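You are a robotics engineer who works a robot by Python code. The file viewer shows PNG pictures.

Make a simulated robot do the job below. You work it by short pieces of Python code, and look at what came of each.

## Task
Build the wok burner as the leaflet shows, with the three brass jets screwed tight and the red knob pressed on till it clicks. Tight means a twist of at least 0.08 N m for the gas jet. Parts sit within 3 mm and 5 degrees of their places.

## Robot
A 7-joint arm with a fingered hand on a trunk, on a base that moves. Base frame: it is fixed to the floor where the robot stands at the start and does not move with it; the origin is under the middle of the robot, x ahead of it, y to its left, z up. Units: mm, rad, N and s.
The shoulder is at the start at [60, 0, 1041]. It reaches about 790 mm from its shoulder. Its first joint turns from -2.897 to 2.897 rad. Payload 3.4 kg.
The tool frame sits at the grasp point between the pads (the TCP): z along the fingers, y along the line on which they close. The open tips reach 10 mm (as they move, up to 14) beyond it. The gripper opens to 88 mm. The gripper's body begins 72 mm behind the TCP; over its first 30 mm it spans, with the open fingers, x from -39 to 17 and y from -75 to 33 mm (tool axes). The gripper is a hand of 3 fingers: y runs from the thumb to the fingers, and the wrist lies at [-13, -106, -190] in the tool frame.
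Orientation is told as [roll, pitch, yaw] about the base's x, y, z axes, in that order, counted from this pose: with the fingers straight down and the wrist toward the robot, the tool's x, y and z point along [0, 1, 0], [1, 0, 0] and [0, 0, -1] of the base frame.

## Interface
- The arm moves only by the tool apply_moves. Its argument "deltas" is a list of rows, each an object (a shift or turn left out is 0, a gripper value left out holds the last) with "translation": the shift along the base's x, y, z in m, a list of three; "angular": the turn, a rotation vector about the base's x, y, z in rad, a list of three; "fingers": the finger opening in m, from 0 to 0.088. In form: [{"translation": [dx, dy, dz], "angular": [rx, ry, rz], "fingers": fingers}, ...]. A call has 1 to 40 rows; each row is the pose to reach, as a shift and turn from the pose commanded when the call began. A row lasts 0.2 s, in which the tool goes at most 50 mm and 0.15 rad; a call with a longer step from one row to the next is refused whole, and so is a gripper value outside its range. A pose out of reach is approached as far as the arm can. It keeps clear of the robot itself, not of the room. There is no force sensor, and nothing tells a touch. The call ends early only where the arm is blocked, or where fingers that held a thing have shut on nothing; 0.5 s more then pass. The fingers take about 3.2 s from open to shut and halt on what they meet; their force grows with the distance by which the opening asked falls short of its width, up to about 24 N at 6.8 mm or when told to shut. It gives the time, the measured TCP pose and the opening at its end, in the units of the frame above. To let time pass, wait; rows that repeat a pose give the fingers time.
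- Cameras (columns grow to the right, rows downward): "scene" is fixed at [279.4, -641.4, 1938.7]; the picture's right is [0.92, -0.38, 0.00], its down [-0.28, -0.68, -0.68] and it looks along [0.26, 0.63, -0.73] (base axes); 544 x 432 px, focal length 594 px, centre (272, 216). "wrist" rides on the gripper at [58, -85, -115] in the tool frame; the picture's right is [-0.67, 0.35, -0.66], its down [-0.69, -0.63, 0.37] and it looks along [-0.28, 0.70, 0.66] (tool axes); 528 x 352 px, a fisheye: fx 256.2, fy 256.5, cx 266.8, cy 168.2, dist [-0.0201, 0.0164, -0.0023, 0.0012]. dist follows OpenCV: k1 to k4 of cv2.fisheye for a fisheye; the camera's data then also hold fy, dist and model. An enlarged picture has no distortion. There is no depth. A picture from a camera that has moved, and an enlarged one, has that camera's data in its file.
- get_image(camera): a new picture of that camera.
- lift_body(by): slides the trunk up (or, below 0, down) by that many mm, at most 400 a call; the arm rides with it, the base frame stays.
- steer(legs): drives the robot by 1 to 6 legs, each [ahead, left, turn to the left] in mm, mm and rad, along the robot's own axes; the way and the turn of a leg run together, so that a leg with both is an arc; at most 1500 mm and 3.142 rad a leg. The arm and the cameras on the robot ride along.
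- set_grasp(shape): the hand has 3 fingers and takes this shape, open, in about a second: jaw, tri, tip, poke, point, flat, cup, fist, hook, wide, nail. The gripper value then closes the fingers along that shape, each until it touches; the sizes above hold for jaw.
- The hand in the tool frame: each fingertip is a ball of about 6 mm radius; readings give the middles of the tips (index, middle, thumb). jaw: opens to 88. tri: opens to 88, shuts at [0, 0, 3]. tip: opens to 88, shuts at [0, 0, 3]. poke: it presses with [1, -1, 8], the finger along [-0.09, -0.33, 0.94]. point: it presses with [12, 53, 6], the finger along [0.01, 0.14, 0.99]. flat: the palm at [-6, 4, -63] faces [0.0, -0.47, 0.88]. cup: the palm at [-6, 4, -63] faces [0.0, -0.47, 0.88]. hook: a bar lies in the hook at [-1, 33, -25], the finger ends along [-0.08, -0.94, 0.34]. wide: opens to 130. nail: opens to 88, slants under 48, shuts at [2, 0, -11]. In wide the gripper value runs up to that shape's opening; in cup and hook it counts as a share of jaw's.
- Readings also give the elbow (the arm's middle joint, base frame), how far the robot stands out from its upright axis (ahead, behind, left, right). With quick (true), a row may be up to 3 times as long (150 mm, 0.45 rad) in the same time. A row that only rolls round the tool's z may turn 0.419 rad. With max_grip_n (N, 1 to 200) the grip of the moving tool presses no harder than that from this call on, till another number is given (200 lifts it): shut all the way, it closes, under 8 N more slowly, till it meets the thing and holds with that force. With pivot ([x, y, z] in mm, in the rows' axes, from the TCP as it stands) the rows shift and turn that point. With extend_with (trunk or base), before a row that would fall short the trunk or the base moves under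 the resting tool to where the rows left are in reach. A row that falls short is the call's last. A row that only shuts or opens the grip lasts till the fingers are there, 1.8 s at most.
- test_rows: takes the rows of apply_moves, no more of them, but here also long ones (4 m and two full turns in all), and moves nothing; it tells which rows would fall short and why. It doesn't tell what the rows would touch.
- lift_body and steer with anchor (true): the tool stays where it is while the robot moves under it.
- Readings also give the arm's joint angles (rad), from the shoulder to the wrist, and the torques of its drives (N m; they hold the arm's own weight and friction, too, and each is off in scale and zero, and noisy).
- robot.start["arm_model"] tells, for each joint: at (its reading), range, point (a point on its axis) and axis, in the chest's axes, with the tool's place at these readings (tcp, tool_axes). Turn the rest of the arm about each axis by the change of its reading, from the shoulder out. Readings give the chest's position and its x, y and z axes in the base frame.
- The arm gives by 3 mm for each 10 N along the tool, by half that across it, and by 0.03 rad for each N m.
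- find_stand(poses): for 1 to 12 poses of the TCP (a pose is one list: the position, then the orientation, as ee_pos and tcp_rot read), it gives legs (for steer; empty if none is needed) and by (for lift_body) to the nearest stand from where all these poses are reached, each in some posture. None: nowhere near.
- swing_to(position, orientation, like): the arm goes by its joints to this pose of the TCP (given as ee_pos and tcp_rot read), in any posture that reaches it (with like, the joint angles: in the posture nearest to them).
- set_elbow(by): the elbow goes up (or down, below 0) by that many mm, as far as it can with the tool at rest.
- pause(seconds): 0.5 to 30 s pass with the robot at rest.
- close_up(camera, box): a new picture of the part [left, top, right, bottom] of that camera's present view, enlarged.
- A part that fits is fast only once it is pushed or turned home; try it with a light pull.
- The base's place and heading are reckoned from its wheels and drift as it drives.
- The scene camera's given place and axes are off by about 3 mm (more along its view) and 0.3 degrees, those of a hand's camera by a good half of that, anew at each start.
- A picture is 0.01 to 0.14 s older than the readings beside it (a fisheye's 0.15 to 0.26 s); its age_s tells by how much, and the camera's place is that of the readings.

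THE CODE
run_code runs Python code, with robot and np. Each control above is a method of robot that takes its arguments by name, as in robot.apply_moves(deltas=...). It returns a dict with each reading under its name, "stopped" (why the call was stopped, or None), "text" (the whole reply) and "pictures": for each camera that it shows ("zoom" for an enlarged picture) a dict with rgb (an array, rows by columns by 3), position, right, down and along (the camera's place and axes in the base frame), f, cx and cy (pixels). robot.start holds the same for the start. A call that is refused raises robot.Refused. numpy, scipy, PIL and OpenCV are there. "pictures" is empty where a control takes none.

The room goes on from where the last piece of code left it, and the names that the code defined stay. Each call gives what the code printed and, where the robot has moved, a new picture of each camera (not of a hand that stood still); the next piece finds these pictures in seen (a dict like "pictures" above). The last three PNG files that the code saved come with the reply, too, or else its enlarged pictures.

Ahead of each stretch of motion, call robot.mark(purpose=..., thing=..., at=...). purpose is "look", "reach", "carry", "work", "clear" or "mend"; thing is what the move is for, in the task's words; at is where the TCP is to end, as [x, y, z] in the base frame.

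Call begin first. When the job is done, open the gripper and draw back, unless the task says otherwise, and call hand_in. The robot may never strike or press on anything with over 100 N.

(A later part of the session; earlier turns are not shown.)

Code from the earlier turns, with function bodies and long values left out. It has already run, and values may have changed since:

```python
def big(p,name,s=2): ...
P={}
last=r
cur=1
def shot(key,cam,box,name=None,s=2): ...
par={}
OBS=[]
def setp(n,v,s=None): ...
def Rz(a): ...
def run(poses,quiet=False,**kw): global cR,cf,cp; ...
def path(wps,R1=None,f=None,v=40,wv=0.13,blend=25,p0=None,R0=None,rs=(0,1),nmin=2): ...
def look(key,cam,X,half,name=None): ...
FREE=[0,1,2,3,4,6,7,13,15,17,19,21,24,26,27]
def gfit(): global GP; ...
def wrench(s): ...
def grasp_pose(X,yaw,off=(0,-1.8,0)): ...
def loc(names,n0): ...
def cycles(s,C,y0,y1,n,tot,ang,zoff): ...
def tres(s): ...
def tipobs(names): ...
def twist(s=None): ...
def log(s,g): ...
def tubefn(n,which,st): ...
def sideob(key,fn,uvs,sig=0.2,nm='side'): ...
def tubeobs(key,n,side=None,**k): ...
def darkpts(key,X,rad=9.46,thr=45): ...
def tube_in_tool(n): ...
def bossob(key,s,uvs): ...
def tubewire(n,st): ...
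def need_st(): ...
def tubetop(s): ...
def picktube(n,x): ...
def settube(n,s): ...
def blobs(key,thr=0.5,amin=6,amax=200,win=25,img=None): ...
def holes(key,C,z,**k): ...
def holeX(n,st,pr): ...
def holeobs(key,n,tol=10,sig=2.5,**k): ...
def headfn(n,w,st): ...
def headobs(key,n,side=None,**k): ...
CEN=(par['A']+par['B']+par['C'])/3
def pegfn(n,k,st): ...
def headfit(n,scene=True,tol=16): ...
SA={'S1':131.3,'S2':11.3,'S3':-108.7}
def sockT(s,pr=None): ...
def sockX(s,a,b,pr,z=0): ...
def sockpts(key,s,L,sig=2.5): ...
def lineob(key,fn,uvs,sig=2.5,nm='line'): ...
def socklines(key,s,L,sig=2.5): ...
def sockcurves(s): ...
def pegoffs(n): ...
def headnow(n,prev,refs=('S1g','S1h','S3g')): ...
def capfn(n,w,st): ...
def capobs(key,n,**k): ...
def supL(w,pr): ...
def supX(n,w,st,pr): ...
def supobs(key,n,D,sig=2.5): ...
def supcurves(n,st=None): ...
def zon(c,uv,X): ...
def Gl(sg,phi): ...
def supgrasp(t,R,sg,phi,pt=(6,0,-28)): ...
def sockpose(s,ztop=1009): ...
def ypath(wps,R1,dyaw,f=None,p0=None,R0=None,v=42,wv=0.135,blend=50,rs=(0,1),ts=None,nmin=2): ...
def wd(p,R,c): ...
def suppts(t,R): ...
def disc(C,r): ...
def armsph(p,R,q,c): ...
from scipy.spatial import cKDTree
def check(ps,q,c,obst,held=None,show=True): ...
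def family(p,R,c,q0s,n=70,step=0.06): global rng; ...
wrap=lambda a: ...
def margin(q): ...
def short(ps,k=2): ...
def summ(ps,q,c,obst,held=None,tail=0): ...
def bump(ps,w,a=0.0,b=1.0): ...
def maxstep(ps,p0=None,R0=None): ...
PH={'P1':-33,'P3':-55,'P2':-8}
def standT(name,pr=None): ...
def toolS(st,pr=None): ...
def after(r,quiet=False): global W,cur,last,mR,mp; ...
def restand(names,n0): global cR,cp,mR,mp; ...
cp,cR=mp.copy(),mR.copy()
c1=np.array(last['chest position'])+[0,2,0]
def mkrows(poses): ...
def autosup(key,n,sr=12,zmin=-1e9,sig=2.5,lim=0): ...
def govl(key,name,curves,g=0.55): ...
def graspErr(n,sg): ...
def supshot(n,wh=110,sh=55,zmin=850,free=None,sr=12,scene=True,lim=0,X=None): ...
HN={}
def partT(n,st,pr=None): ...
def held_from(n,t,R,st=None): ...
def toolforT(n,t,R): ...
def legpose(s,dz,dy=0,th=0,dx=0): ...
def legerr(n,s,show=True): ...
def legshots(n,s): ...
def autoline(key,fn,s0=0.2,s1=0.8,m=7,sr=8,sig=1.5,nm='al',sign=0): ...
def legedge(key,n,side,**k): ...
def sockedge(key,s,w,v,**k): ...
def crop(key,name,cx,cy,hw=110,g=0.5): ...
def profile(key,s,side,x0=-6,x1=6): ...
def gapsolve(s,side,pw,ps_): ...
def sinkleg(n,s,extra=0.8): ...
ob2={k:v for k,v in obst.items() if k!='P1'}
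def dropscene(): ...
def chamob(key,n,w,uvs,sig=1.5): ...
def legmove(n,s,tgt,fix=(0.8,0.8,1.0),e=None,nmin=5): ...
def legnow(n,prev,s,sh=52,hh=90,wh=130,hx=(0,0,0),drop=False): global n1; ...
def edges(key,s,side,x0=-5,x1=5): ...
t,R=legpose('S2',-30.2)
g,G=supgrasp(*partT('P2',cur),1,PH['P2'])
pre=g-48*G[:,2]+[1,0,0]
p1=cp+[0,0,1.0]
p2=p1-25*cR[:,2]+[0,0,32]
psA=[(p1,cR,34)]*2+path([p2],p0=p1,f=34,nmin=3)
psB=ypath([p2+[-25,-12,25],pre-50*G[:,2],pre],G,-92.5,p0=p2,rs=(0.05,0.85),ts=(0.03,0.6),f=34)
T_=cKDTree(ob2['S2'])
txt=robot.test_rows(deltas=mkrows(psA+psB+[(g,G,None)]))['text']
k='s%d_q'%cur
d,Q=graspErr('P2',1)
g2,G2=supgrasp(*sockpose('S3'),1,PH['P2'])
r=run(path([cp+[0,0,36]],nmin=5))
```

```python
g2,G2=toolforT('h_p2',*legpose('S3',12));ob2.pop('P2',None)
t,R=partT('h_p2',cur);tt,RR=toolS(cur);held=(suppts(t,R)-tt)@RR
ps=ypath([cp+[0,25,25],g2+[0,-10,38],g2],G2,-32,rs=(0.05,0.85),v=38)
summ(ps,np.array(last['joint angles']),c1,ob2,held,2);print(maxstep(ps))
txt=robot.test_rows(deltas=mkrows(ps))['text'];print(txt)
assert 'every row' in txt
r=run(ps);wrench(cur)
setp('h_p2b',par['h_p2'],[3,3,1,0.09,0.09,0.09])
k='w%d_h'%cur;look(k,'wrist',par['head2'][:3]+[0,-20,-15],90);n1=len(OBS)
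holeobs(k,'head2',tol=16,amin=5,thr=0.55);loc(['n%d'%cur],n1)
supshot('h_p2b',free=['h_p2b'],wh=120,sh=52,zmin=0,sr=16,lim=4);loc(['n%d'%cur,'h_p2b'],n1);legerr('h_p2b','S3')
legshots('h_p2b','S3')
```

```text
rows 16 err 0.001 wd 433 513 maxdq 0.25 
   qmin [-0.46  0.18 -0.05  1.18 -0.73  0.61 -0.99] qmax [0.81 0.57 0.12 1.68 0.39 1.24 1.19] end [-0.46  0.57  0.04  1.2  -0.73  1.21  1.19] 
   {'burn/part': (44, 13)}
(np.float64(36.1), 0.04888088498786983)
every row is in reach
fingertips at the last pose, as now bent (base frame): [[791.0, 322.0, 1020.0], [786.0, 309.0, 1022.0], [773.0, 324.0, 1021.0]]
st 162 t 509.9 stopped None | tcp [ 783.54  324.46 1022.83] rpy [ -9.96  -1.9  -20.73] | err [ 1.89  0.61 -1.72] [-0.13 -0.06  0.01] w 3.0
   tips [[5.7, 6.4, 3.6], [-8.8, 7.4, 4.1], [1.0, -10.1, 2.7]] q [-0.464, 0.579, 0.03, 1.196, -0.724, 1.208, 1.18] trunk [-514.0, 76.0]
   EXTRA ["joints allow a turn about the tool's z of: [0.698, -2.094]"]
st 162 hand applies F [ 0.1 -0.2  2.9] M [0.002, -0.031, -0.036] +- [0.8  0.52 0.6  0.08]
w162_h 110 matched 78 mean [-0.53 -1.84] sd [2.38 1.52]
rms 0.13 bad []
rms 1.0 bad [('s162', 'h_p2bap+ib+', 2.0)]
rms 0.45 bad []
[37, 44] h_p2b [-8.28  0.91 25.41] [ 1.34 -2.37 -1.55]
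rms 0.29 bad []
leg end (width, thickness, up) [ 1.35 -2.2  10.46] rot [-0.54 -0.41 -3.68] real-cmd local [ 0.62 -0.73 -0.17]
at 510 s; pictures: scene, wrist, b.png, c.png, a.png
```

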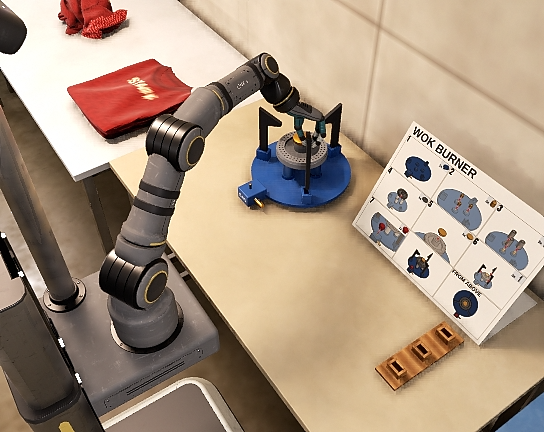

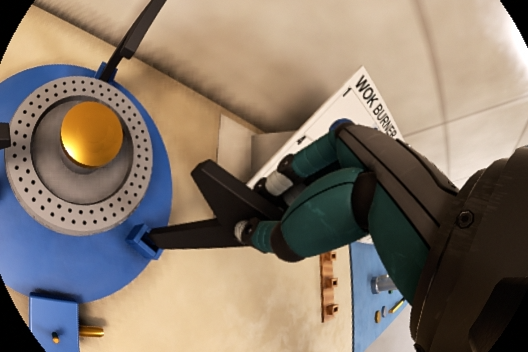

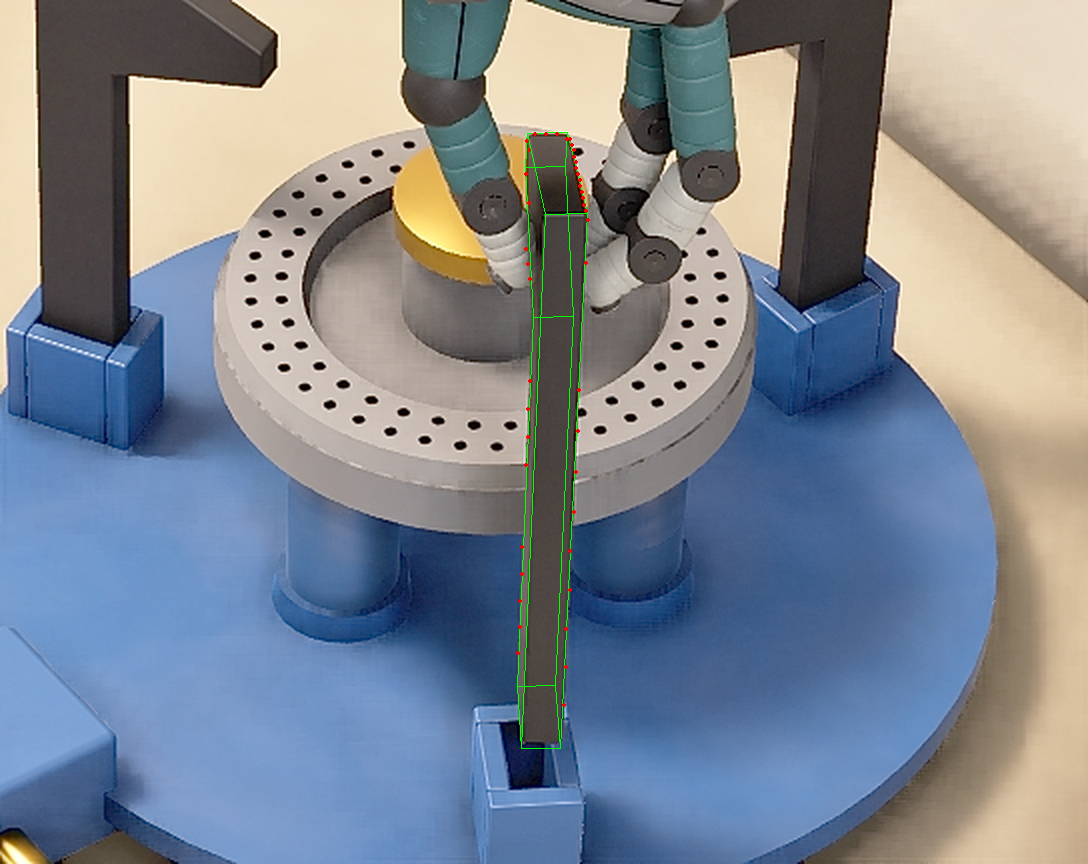

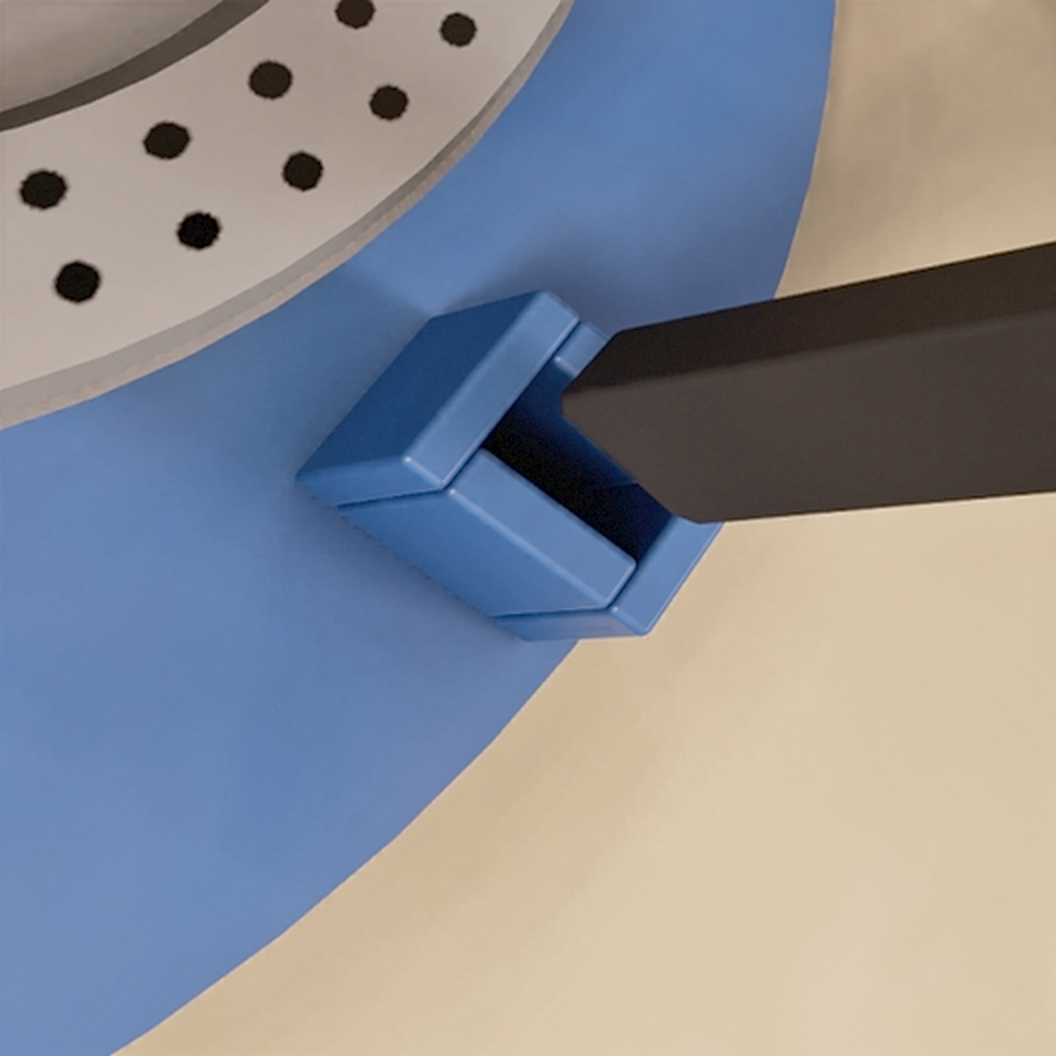

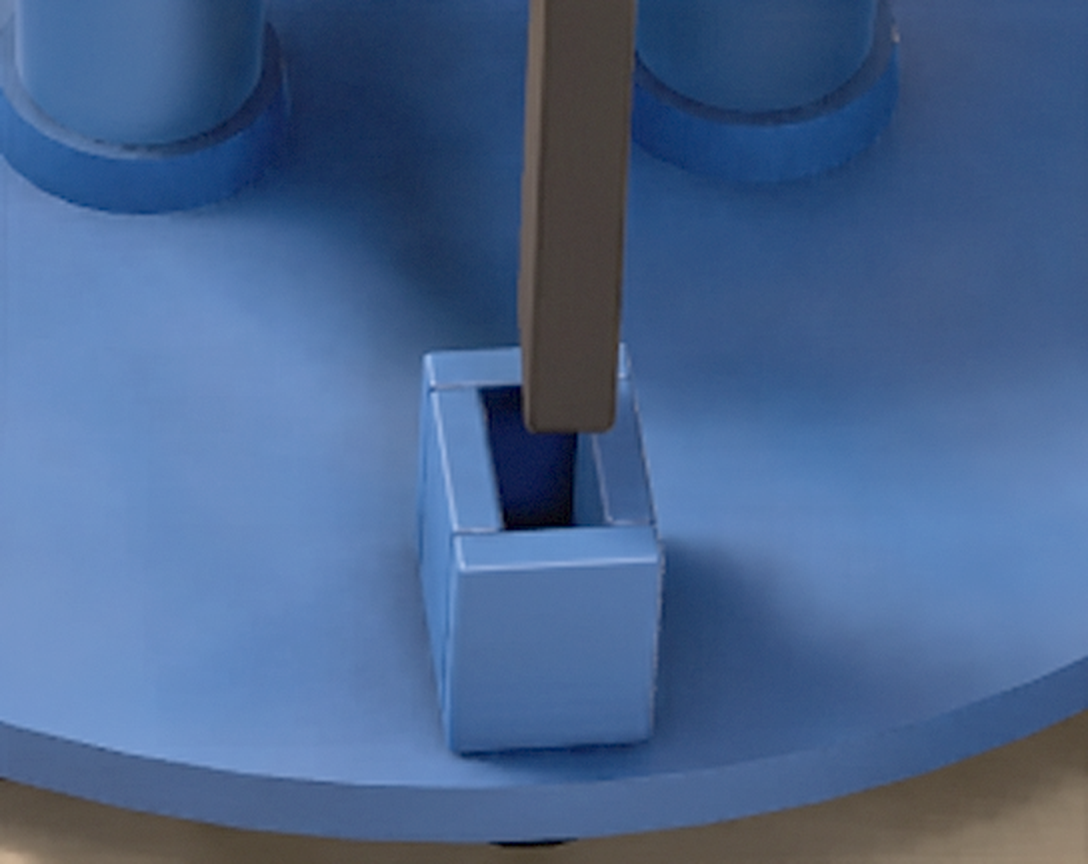

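```python
look('w162_sp','wrist',par['SP']-[0,0,6],30)
supobs('w162_l','h_p2b',{'bot+':[(580,431),(620,467),(660,503)]},1.0);chamob('w162_l','h_p2b','ib',[(572,383),(610,340)])
chamob('s162_l','h_p2b','ob',[(540,433),(600,431)])
supobs('s162_l','h_p2b',{'out-':[(633,100),(624,270),(617,400)],'in+':[(527,50),(522,180),(517,295)]},1.0)
socklines('w162_l','S3',{('b',-1):[(500,460),(560,505),(620,551)],('a',-1):[(462,469),(567,338)],('a',1):[(624,587)],('a',2):[(665,607),(710,539)]})
autosup('w162_l','h_p2b',8,lim=4)
loc(['n162','h_p2b'],n1);legerr('h_p2b','S3')
legmove('h_p2b','S3',[0,0,1.8],fix=(0.3,0.3,1.0))
legnow('h_p2c','h_p2b','S3',hx=(0,-20,0),wh=120)
edges('w%d_l'%cur,'S3',1,-5,5);edges('s%d_l'%cur,'S3',1,-4,4)
crop('w%d_l'%cur,'c.png',570,490,150);crop('s%d_l'%cur,'a.png',540,465,130)
```

```text
rms 0.5 bad [('s162', 'h_p2btt+tb+', 1.9), ('s162_l', 'h_p2bout-', 1.8), ('s162_l', 'h_p2bin+', 2.1)]
leg end (width, thickness, up) [ 1.06 -2.28 10.68] rot [-0.47 -0.34 -2.87] real-cmd local [ 0.6  -0.65 -0.11]
st 163 t 511.8 stopped None | tcp [ 779.56  324.31 1014.02] rpy [-10.15  -1.98 -17.82] | err [ 0.31  0.49 -1.64] [-0.28 -0.25  0.04] w 3.0
   tips [[5.7, 6.4, 3.6], [-8.8, 7.4, 4.1], [1.0, -10.1, 2.7]] q [-0.459, 0.545, 0.033, 1.278, -0.737, 1.136, 1.171] trunk [-514.0, 76.0]
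   EXTRA ["joints allow a turn about the tool's z of: [0.698, -2.094]"]
leg end (width, thickness, up) [-0.38  0.77  0.51] rot [-0.52 -0.15  0.17] real-cmd local [ 0.46  0.62 -1.41]
rms 0.35 bad [('s163', 'h_p2ctt+tb+', 1.9)]
leg end (width, thickness, up) [-0.31 -0.01 -0.31] rot [-0.59 -0.28 -0.49] real-cmd local [ 0.48  0.4  -1.45]
w163_l slope -0.35
    0 [(6.2, -8.5), (4.9, 9.2)]
    2 [(6.1, -11.9), (4.9, 7.9)]
s163_l slope -0.15
    0 [(6.2, -6.7), (4.8, 10.3), (3.2, -2.0), (-6.3, -1.1), (-7.3, -1.6)]
    2 [(6.0, -11.3), (4.7, 9.4), (3.1, -2.1), (-6.7, 4.3)]
at 512 s; pictures: scene, wrist, b.png, c.png, a.png
```

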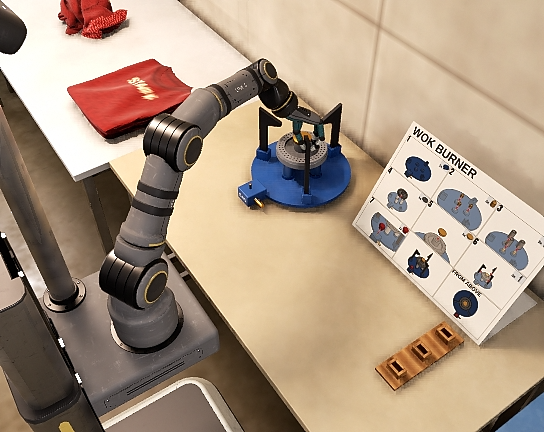

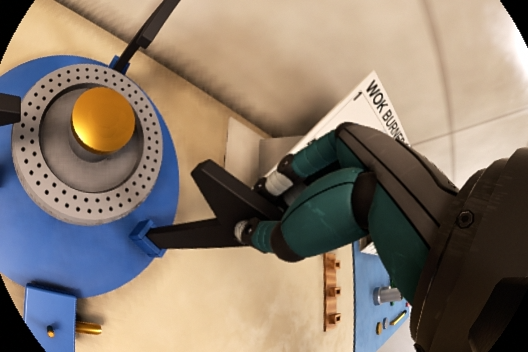

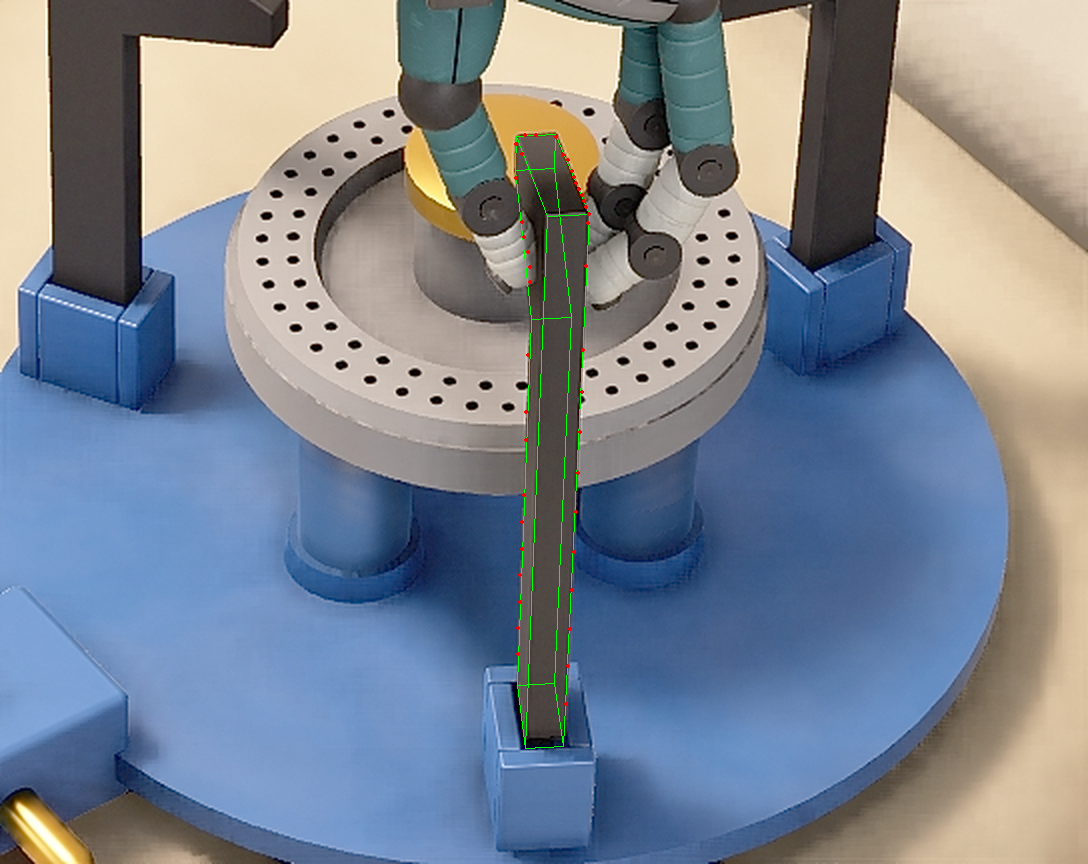

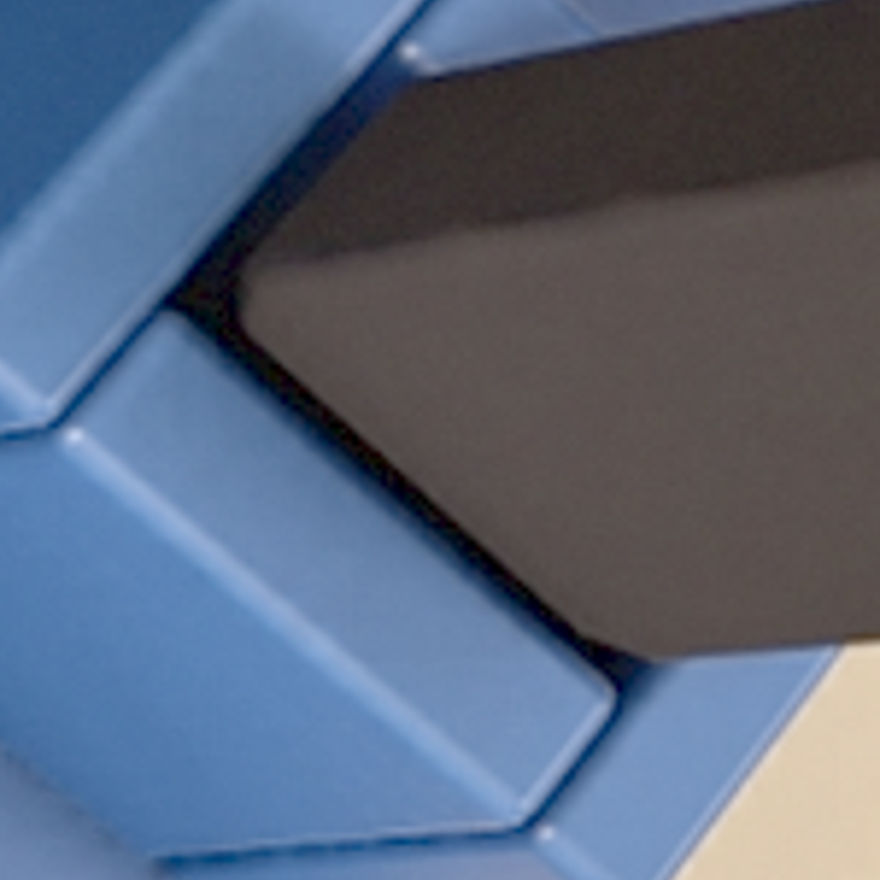

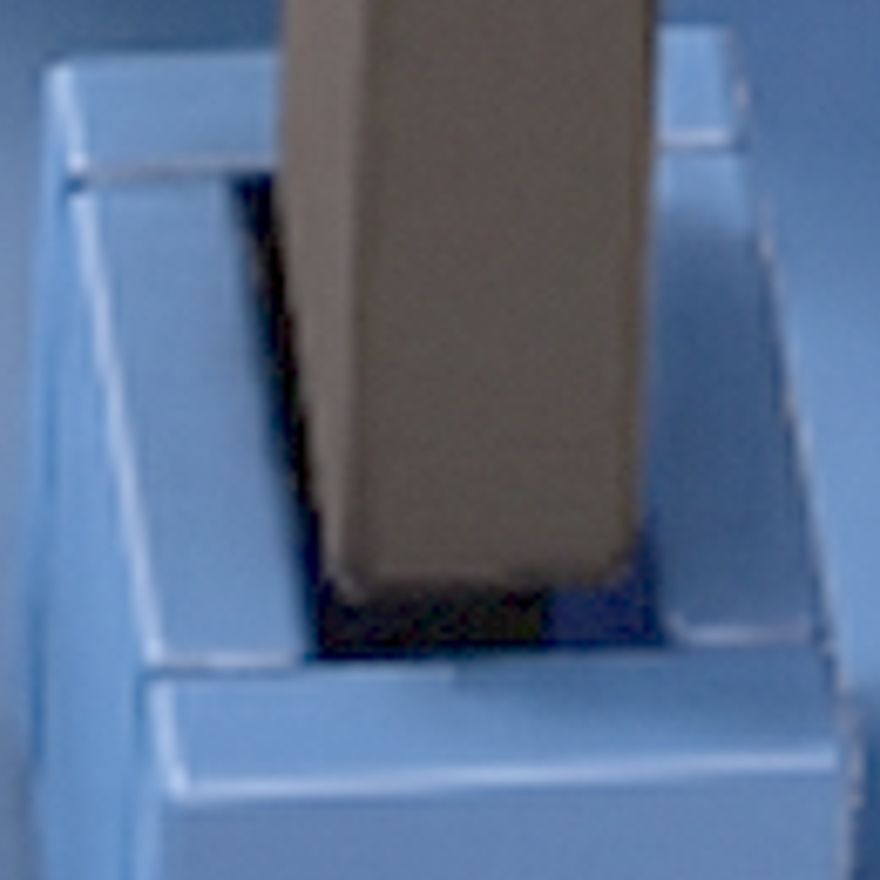

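```python
R0=sockT('S3')[1]@Rz(np.pi);Rn=Rz(np.radians(0.8))@cR
r=run([(cp+R0@[0.1,0.25,-1.2],Rn,None),(cp+R0@[0.2,0.25,-3.2],Rn,None),(cp+R0@[0.2,0.25,-6],Rn,None)]);w_=wrench(cur)
e,w=legnow('h_p2d','h_p2c','S3',hx=(0,-20,0),wh=120)
if e[2]<-2.5 and w_[2]>1.0:
    sinkleg('h_p2d','S3',1.2)
    legnow('h_p2e','h_p2d','S3',hx=(0,-20,0),wh=120)
```

```text
st 164 t 513.1 stopped None | tcp [ 781.26  323.59 1009.81] rpy [-10.18  -1.95 -17.15] | err [ 2.18 -0.5   0.15] [-0.29 -0.22 -0.1 ] w 3.0
   tips [[5.7, 6.4, 3.6], [-8.8, 7.4, 4.1], [1.0, -10.1, 2.7]] q [-0.457, 0.545, 0.031, 1.293, -0.74, 1.121, 1.175] trunk [-514.0, 76.0]
   EXTRA ["joints allow a turn about the tool's z of: [0.873, -2.094]"]
st 164 hand applies F [-0.1  0.1  2.8] M [-0.023, -0.063, -0.058] +- [0.82 0.52 0.62 0.08]
leg end (width, thickness, up) [-1.5  -0.92 -4.1 ] rot [-0.62 -0.24  0.01] real-cmd local [-0.82 -0.62  0.75]
rms 0.36 bad []
leg end (width, thickness, up) [-0.57 -0.37 -3.95] rot [-0.56 -0.56  0.19] real-cmd local [-0.85 -0.6   0.65]
st 165 t 514.6 stopped None | tcp [781.2  325.82 982.88] rpy [-10.08  -1.56 -17.18] | err [0.56 0.22 0.46] [ 0.16 -0.37  0.01] w 3.2
   tips [[5.7, 6.4, 3.6], [-9.1, 7.0, 3.3], [1.0, -10.1, 2.7]] q [-0.463, 0.579, 0.023, 1.326, -0.75, 1.07, 1.216] trunk [-514.0, 76.0]
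   EXTRA ["joints allow a turn about the tool's z of: [0.873, -2.094]"]
st 165 hand applies F [-0.1 -0.2 -0.7] M [0.009, -0.038, -0.031] +- [0.82 0.51 0.66 0.08]
leg end (width, thickness, up) [  2.01   0.04 -30.79] rot [-0.15 -0.58  0.2 ] real-cmd local [-0.27 -0.21  1.07]
rms 0.51 bad []
leg end (width, thickness, up) [  0.69   0.03 -30.21] rot [-0.32 -0.03  0.43] real-cmd local [-0.3  -0.16  0.98]
at 515 s; pictures: scene, wrist, b.png, c.png, a.png
```

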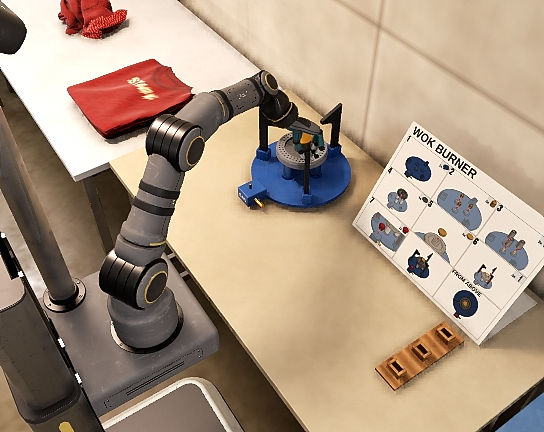

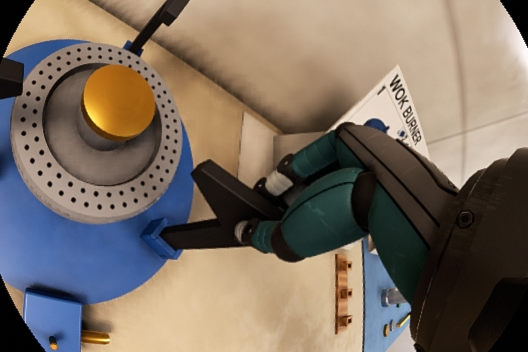

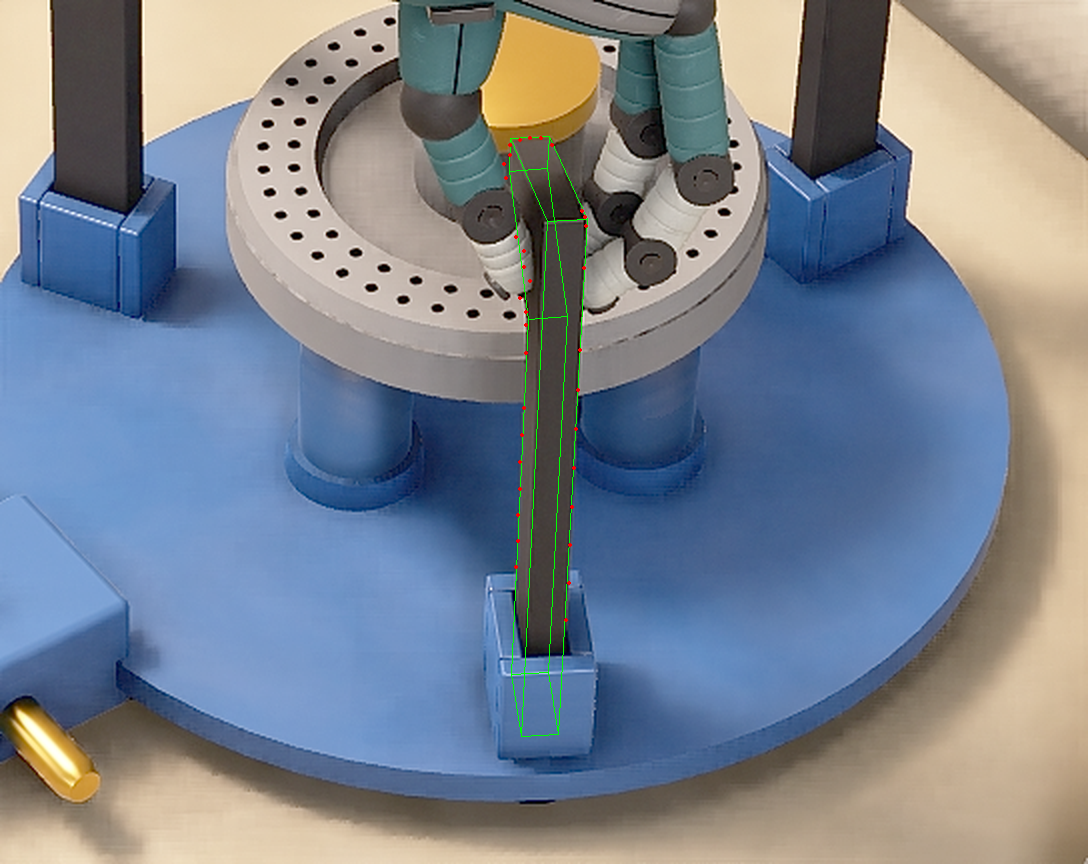

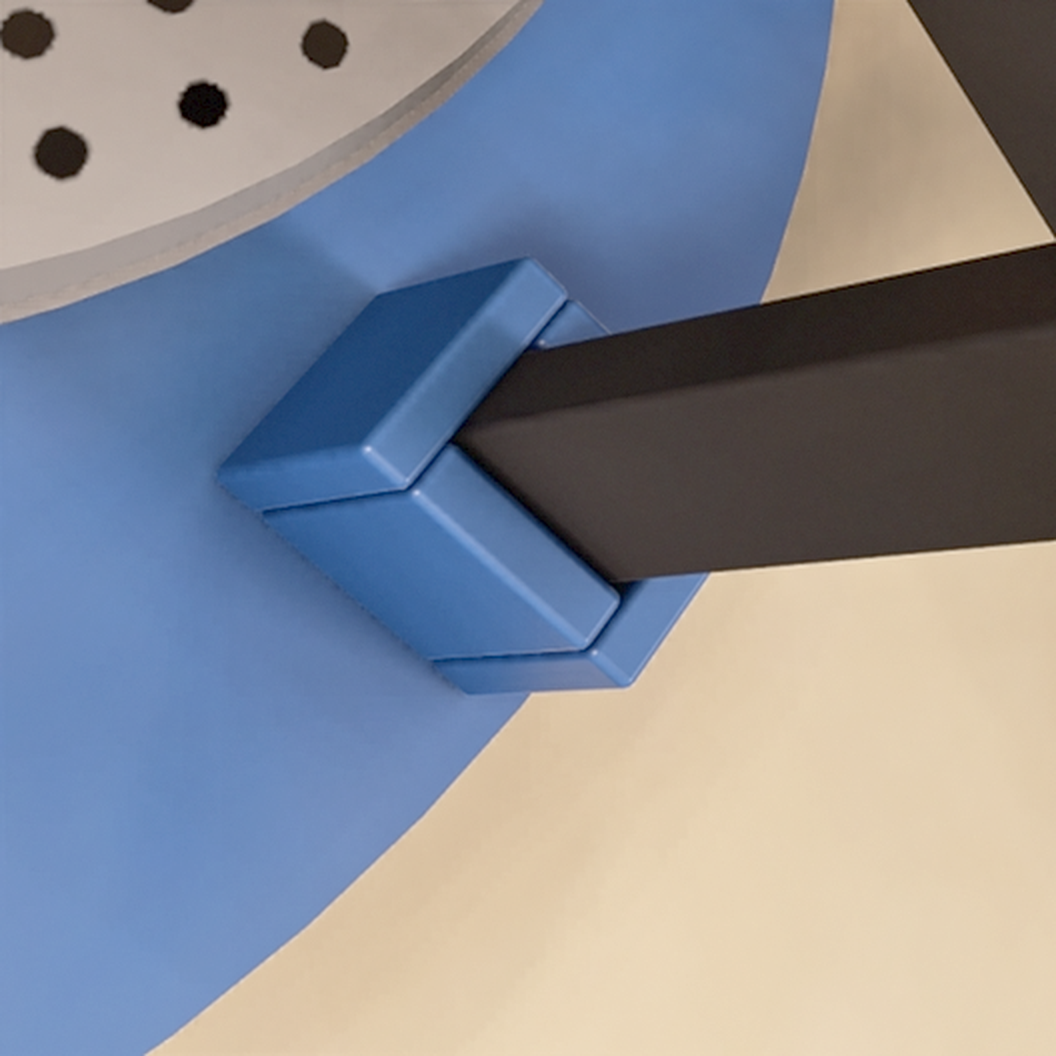

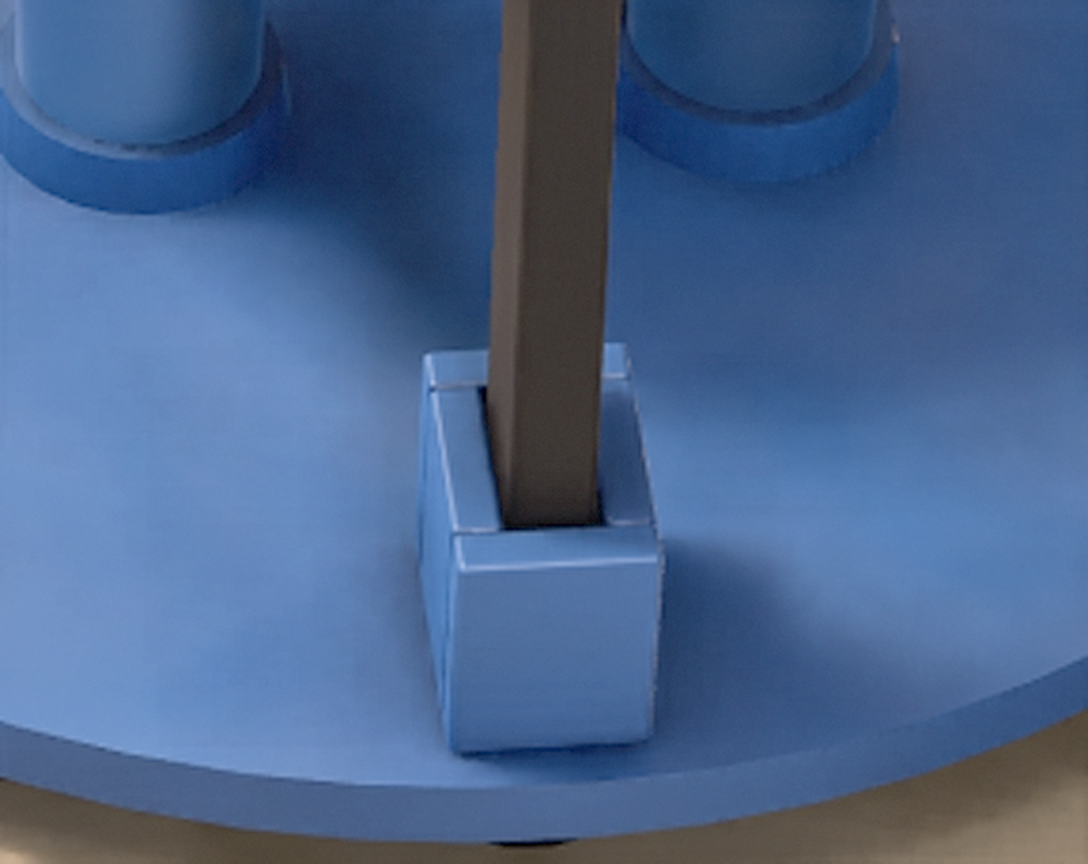

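```python
look('s_k2','scene',par['K']-[0,0,10],20,'a.png')
look('s_sp2','scene',par['SP']-[0,0,10],24,'b.png')
big(P['w162_sp'],'c.png')
print([(k,P[k]['st']) for k in P if '_k' in k or 'knob' in k or '_sp' in k or 'valve' in k or 'leaf' in k or 'l7' in k])
```

```text
[('s_valve', 0), ('w1_knob', 1), ('w2_sp', 2), ('w6_sp', 6), ('w12_sp', 12), ('w162_sp', 162), ('s_k2', 165), ('s_sp2', 165)]
at 515 s; pictures: a.png, b.png, c.png
```

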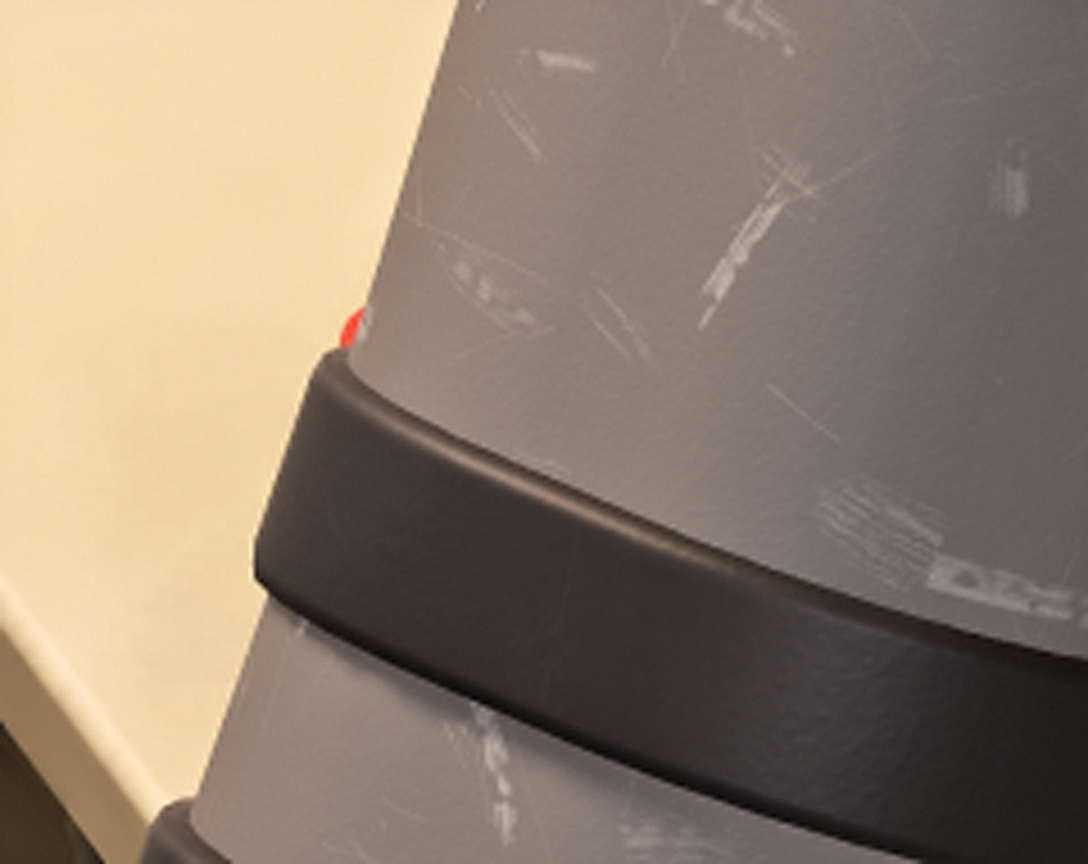

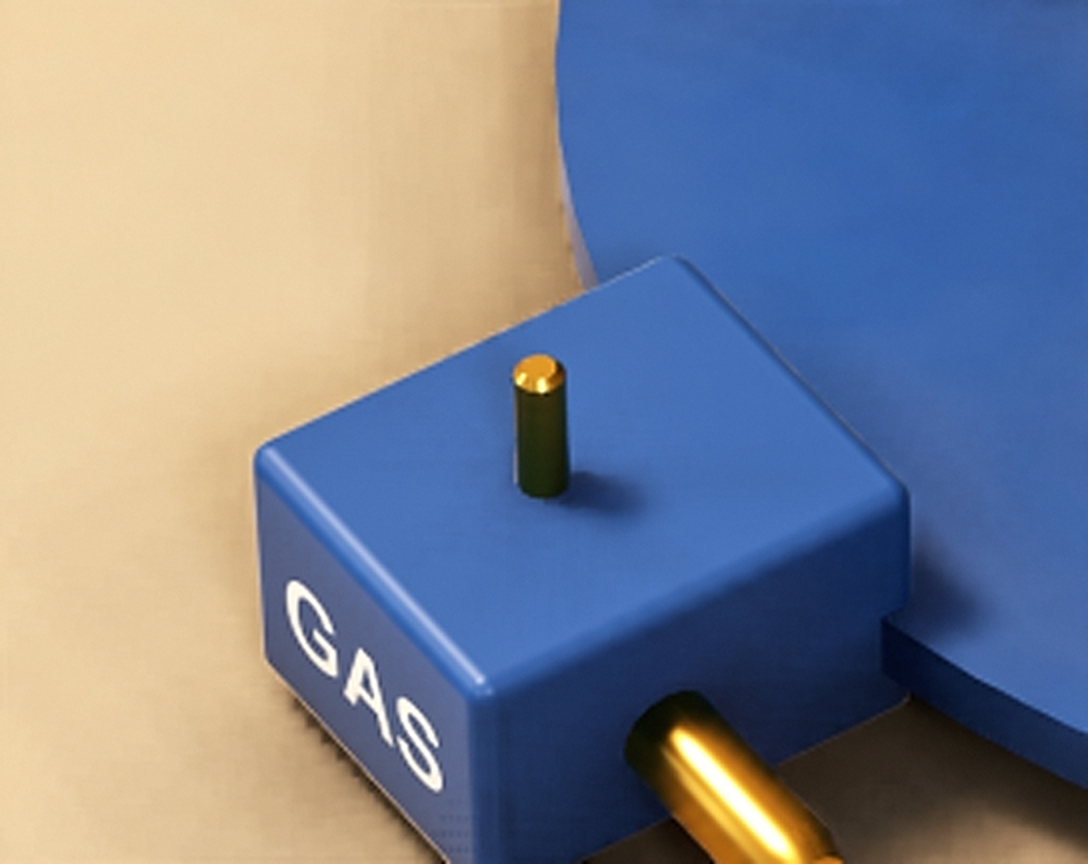

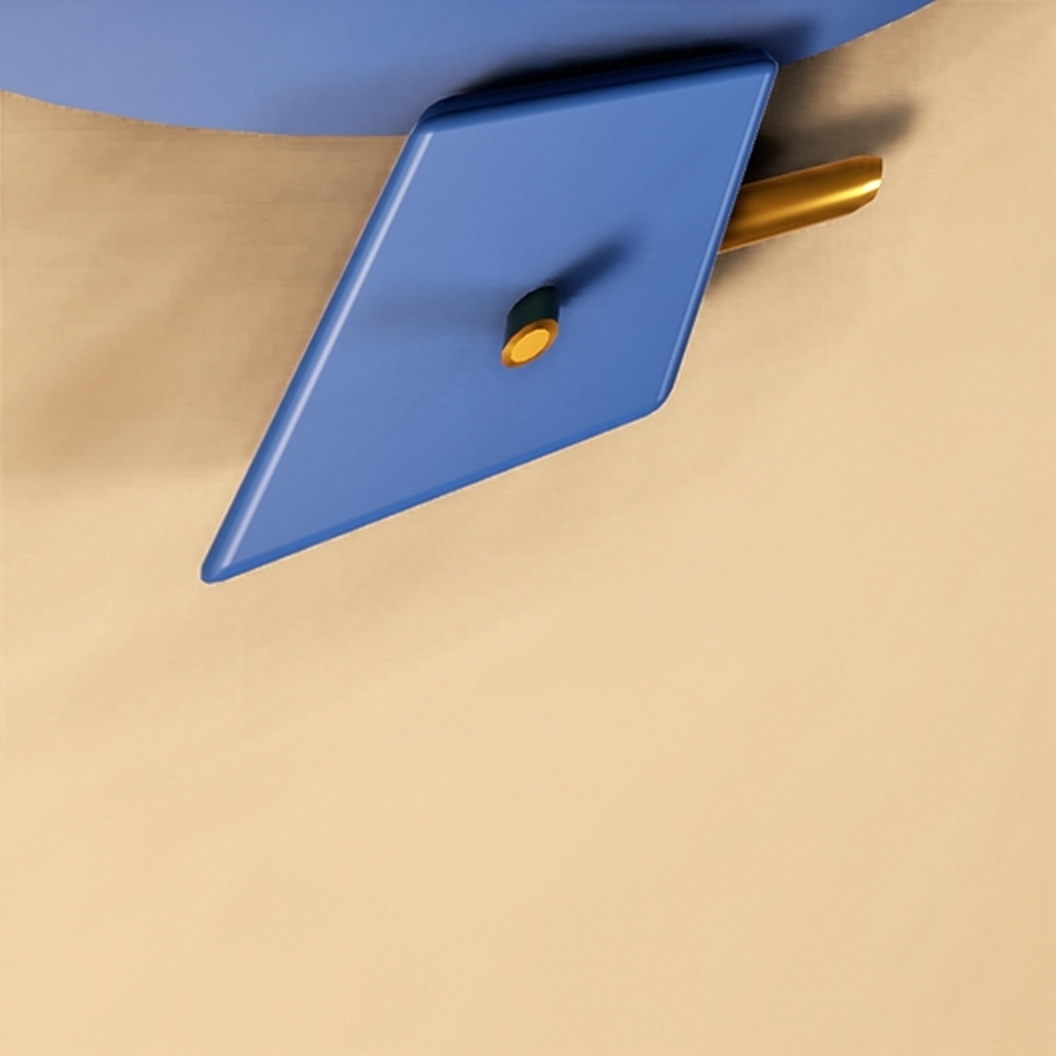

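```python
shot('s_l7','scene',[362,205,418,255],'a.png')
shot('s_l8','scene',[395,243,445,283],'b.png')
crop('w125','c.png',900,800,130,g=1.0)
```

```text
at 515 s; pictures: a.png, b.png, c.png
```

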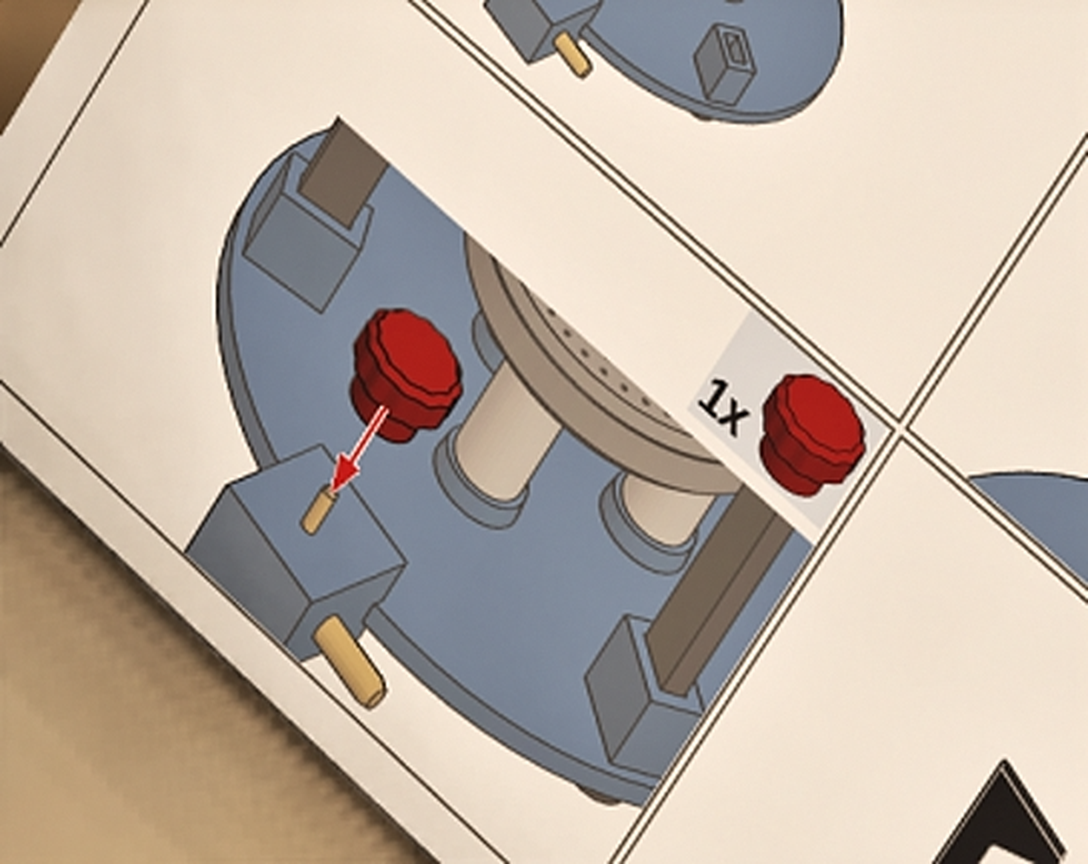

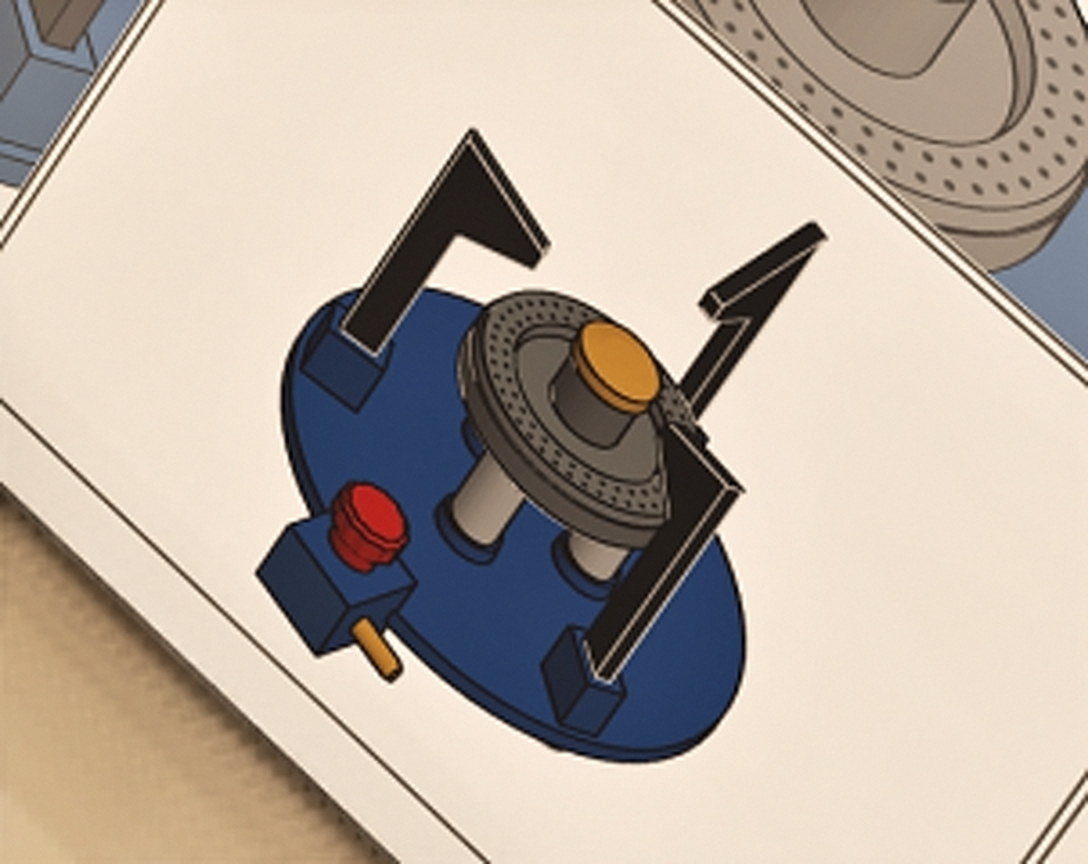

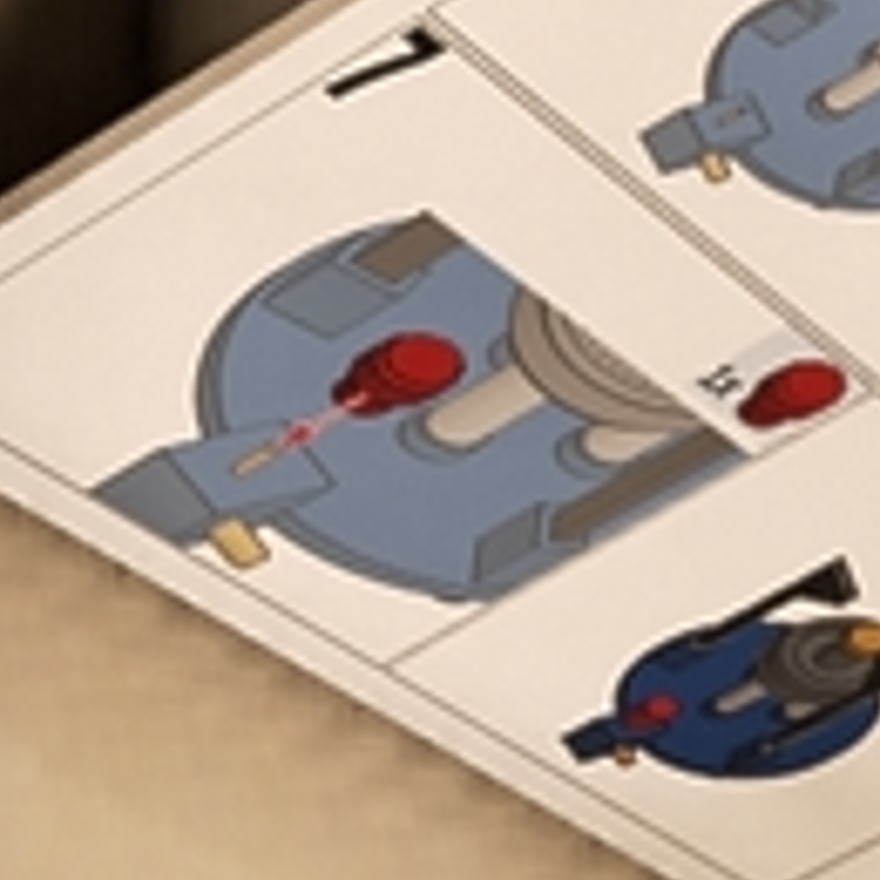

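```python
t,R=legpose('S3',-30.2);setp('Q3',np.r_[t,0,0,np.radians(SA['S3']+180)],[5,5,1,0.05,0.05,0.08]);ob2['S3']=suppts(t,R)
YK=45
g,G=grasp_pose(par['K']+[0,0,-3],YK,off=(-0.7,-1.8,0));pre=g+[0,0,32]
p1=cp+[0,0,0.8];p2=p1+[0,0,48]
psA=[(p1,cR,34)]*2+path([p2],p0=p1,f=34,nmin=3)
psB=ypath([p2+[-30,18,10],pre+[15,-10,70],pre],G,62,p0=p2,rs=(0.05,0.85),f=54)
q3=summ(psA+psB+path([g],G,p0=pre,R0=G),np.array(last['joint angles']),c1,ob2)
txt=robot.test_rows(deltas=mkrows(psA+psB+[(g,G,None)]))['text'];print(txt)
assert 'every row' in txt
robot.mark(purpose="clear",thing="third pan support",at=[float(x) for x in p2])
r=run(psA);FREE.append(cur)
robot.mark(purpose="reach",thing="red knob",at=[float(x) for x in g])
r=run(psB);FREE.append(cur)
k='s%d_q'%cur;look(k,'scene',CEN+[0,0,70],62);govl(k,'a.png',supcurves('Q1')+supcurves('Q2')+supcurves('Q3'))
look('s%d'%cur,'scene',par['K']+[0,0,5],26,'b.png')
look('w%d'%cur,'wrist',par['K']+[0,0,0],55,'c.png')
```

```text
rows 21 err 0.001 wd 378 509 maxdq 0.15 
   qmin [-1.06  0.18  0.03  1.21 -1.34  0.48  1.12] qmax [-0.46  0.59  0.37  1.96 -0.72  1.21  1.8 ] end [-1.06  0.51  0.22  1.96 -1.34  0.48  1.8 ] 
   {'S3': (22, 8, 0)}
every row is in reach
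fingertips at the last pose, as now bent (base frame): [[424.0, 552.0, 839.0], [435.0, 541.0, 840.0], [415.0, 536.0, 840.0]]
st 166 t 517.5 stopped None | tcp [ 781.66  324.11 1031.04] rpy [-10.46  -1.4  -17.33] | err [ 1.02 -1.49 -0.17] [-0.15 -0.1  -0.15] w 33.1
   tips [[6.4, 22.9, 3.6], [-9.3, 22.8, 3.1], [0.0, -23.7, 2.9]] q [-0.454, 0.546, 0.035, 1.222, -0.714, 1.178, 1.114] trunk [-514.0, 76.0]
   EXTRA ["joints allow a turn about the tool's z of: [0.698, -1.92]"]
st 167 t 521.6 stopped None | tcp [420.97 547.78 875.01] rpy [ 0.13 -0.03 44.75] | err [-0.56  2.71  0.23] [ 0.11  0.07 -0.25] w 54.6
   tips [[4.6, 33.5, 4.7], [-8.7, 33.5, 3.9], [0.0, -33.9, 2.5]] q [-1.019, 0.433, 0.272, 1.951, -1.185, 0.513, 1.627] trunk [-514.0, 76.0]
   EXTRA ["joints allow a turn about the tool's z of: [2.269, -2.967]"]
at 522 s; pictures: scene, wrist, a.png, b.png, c.png
```

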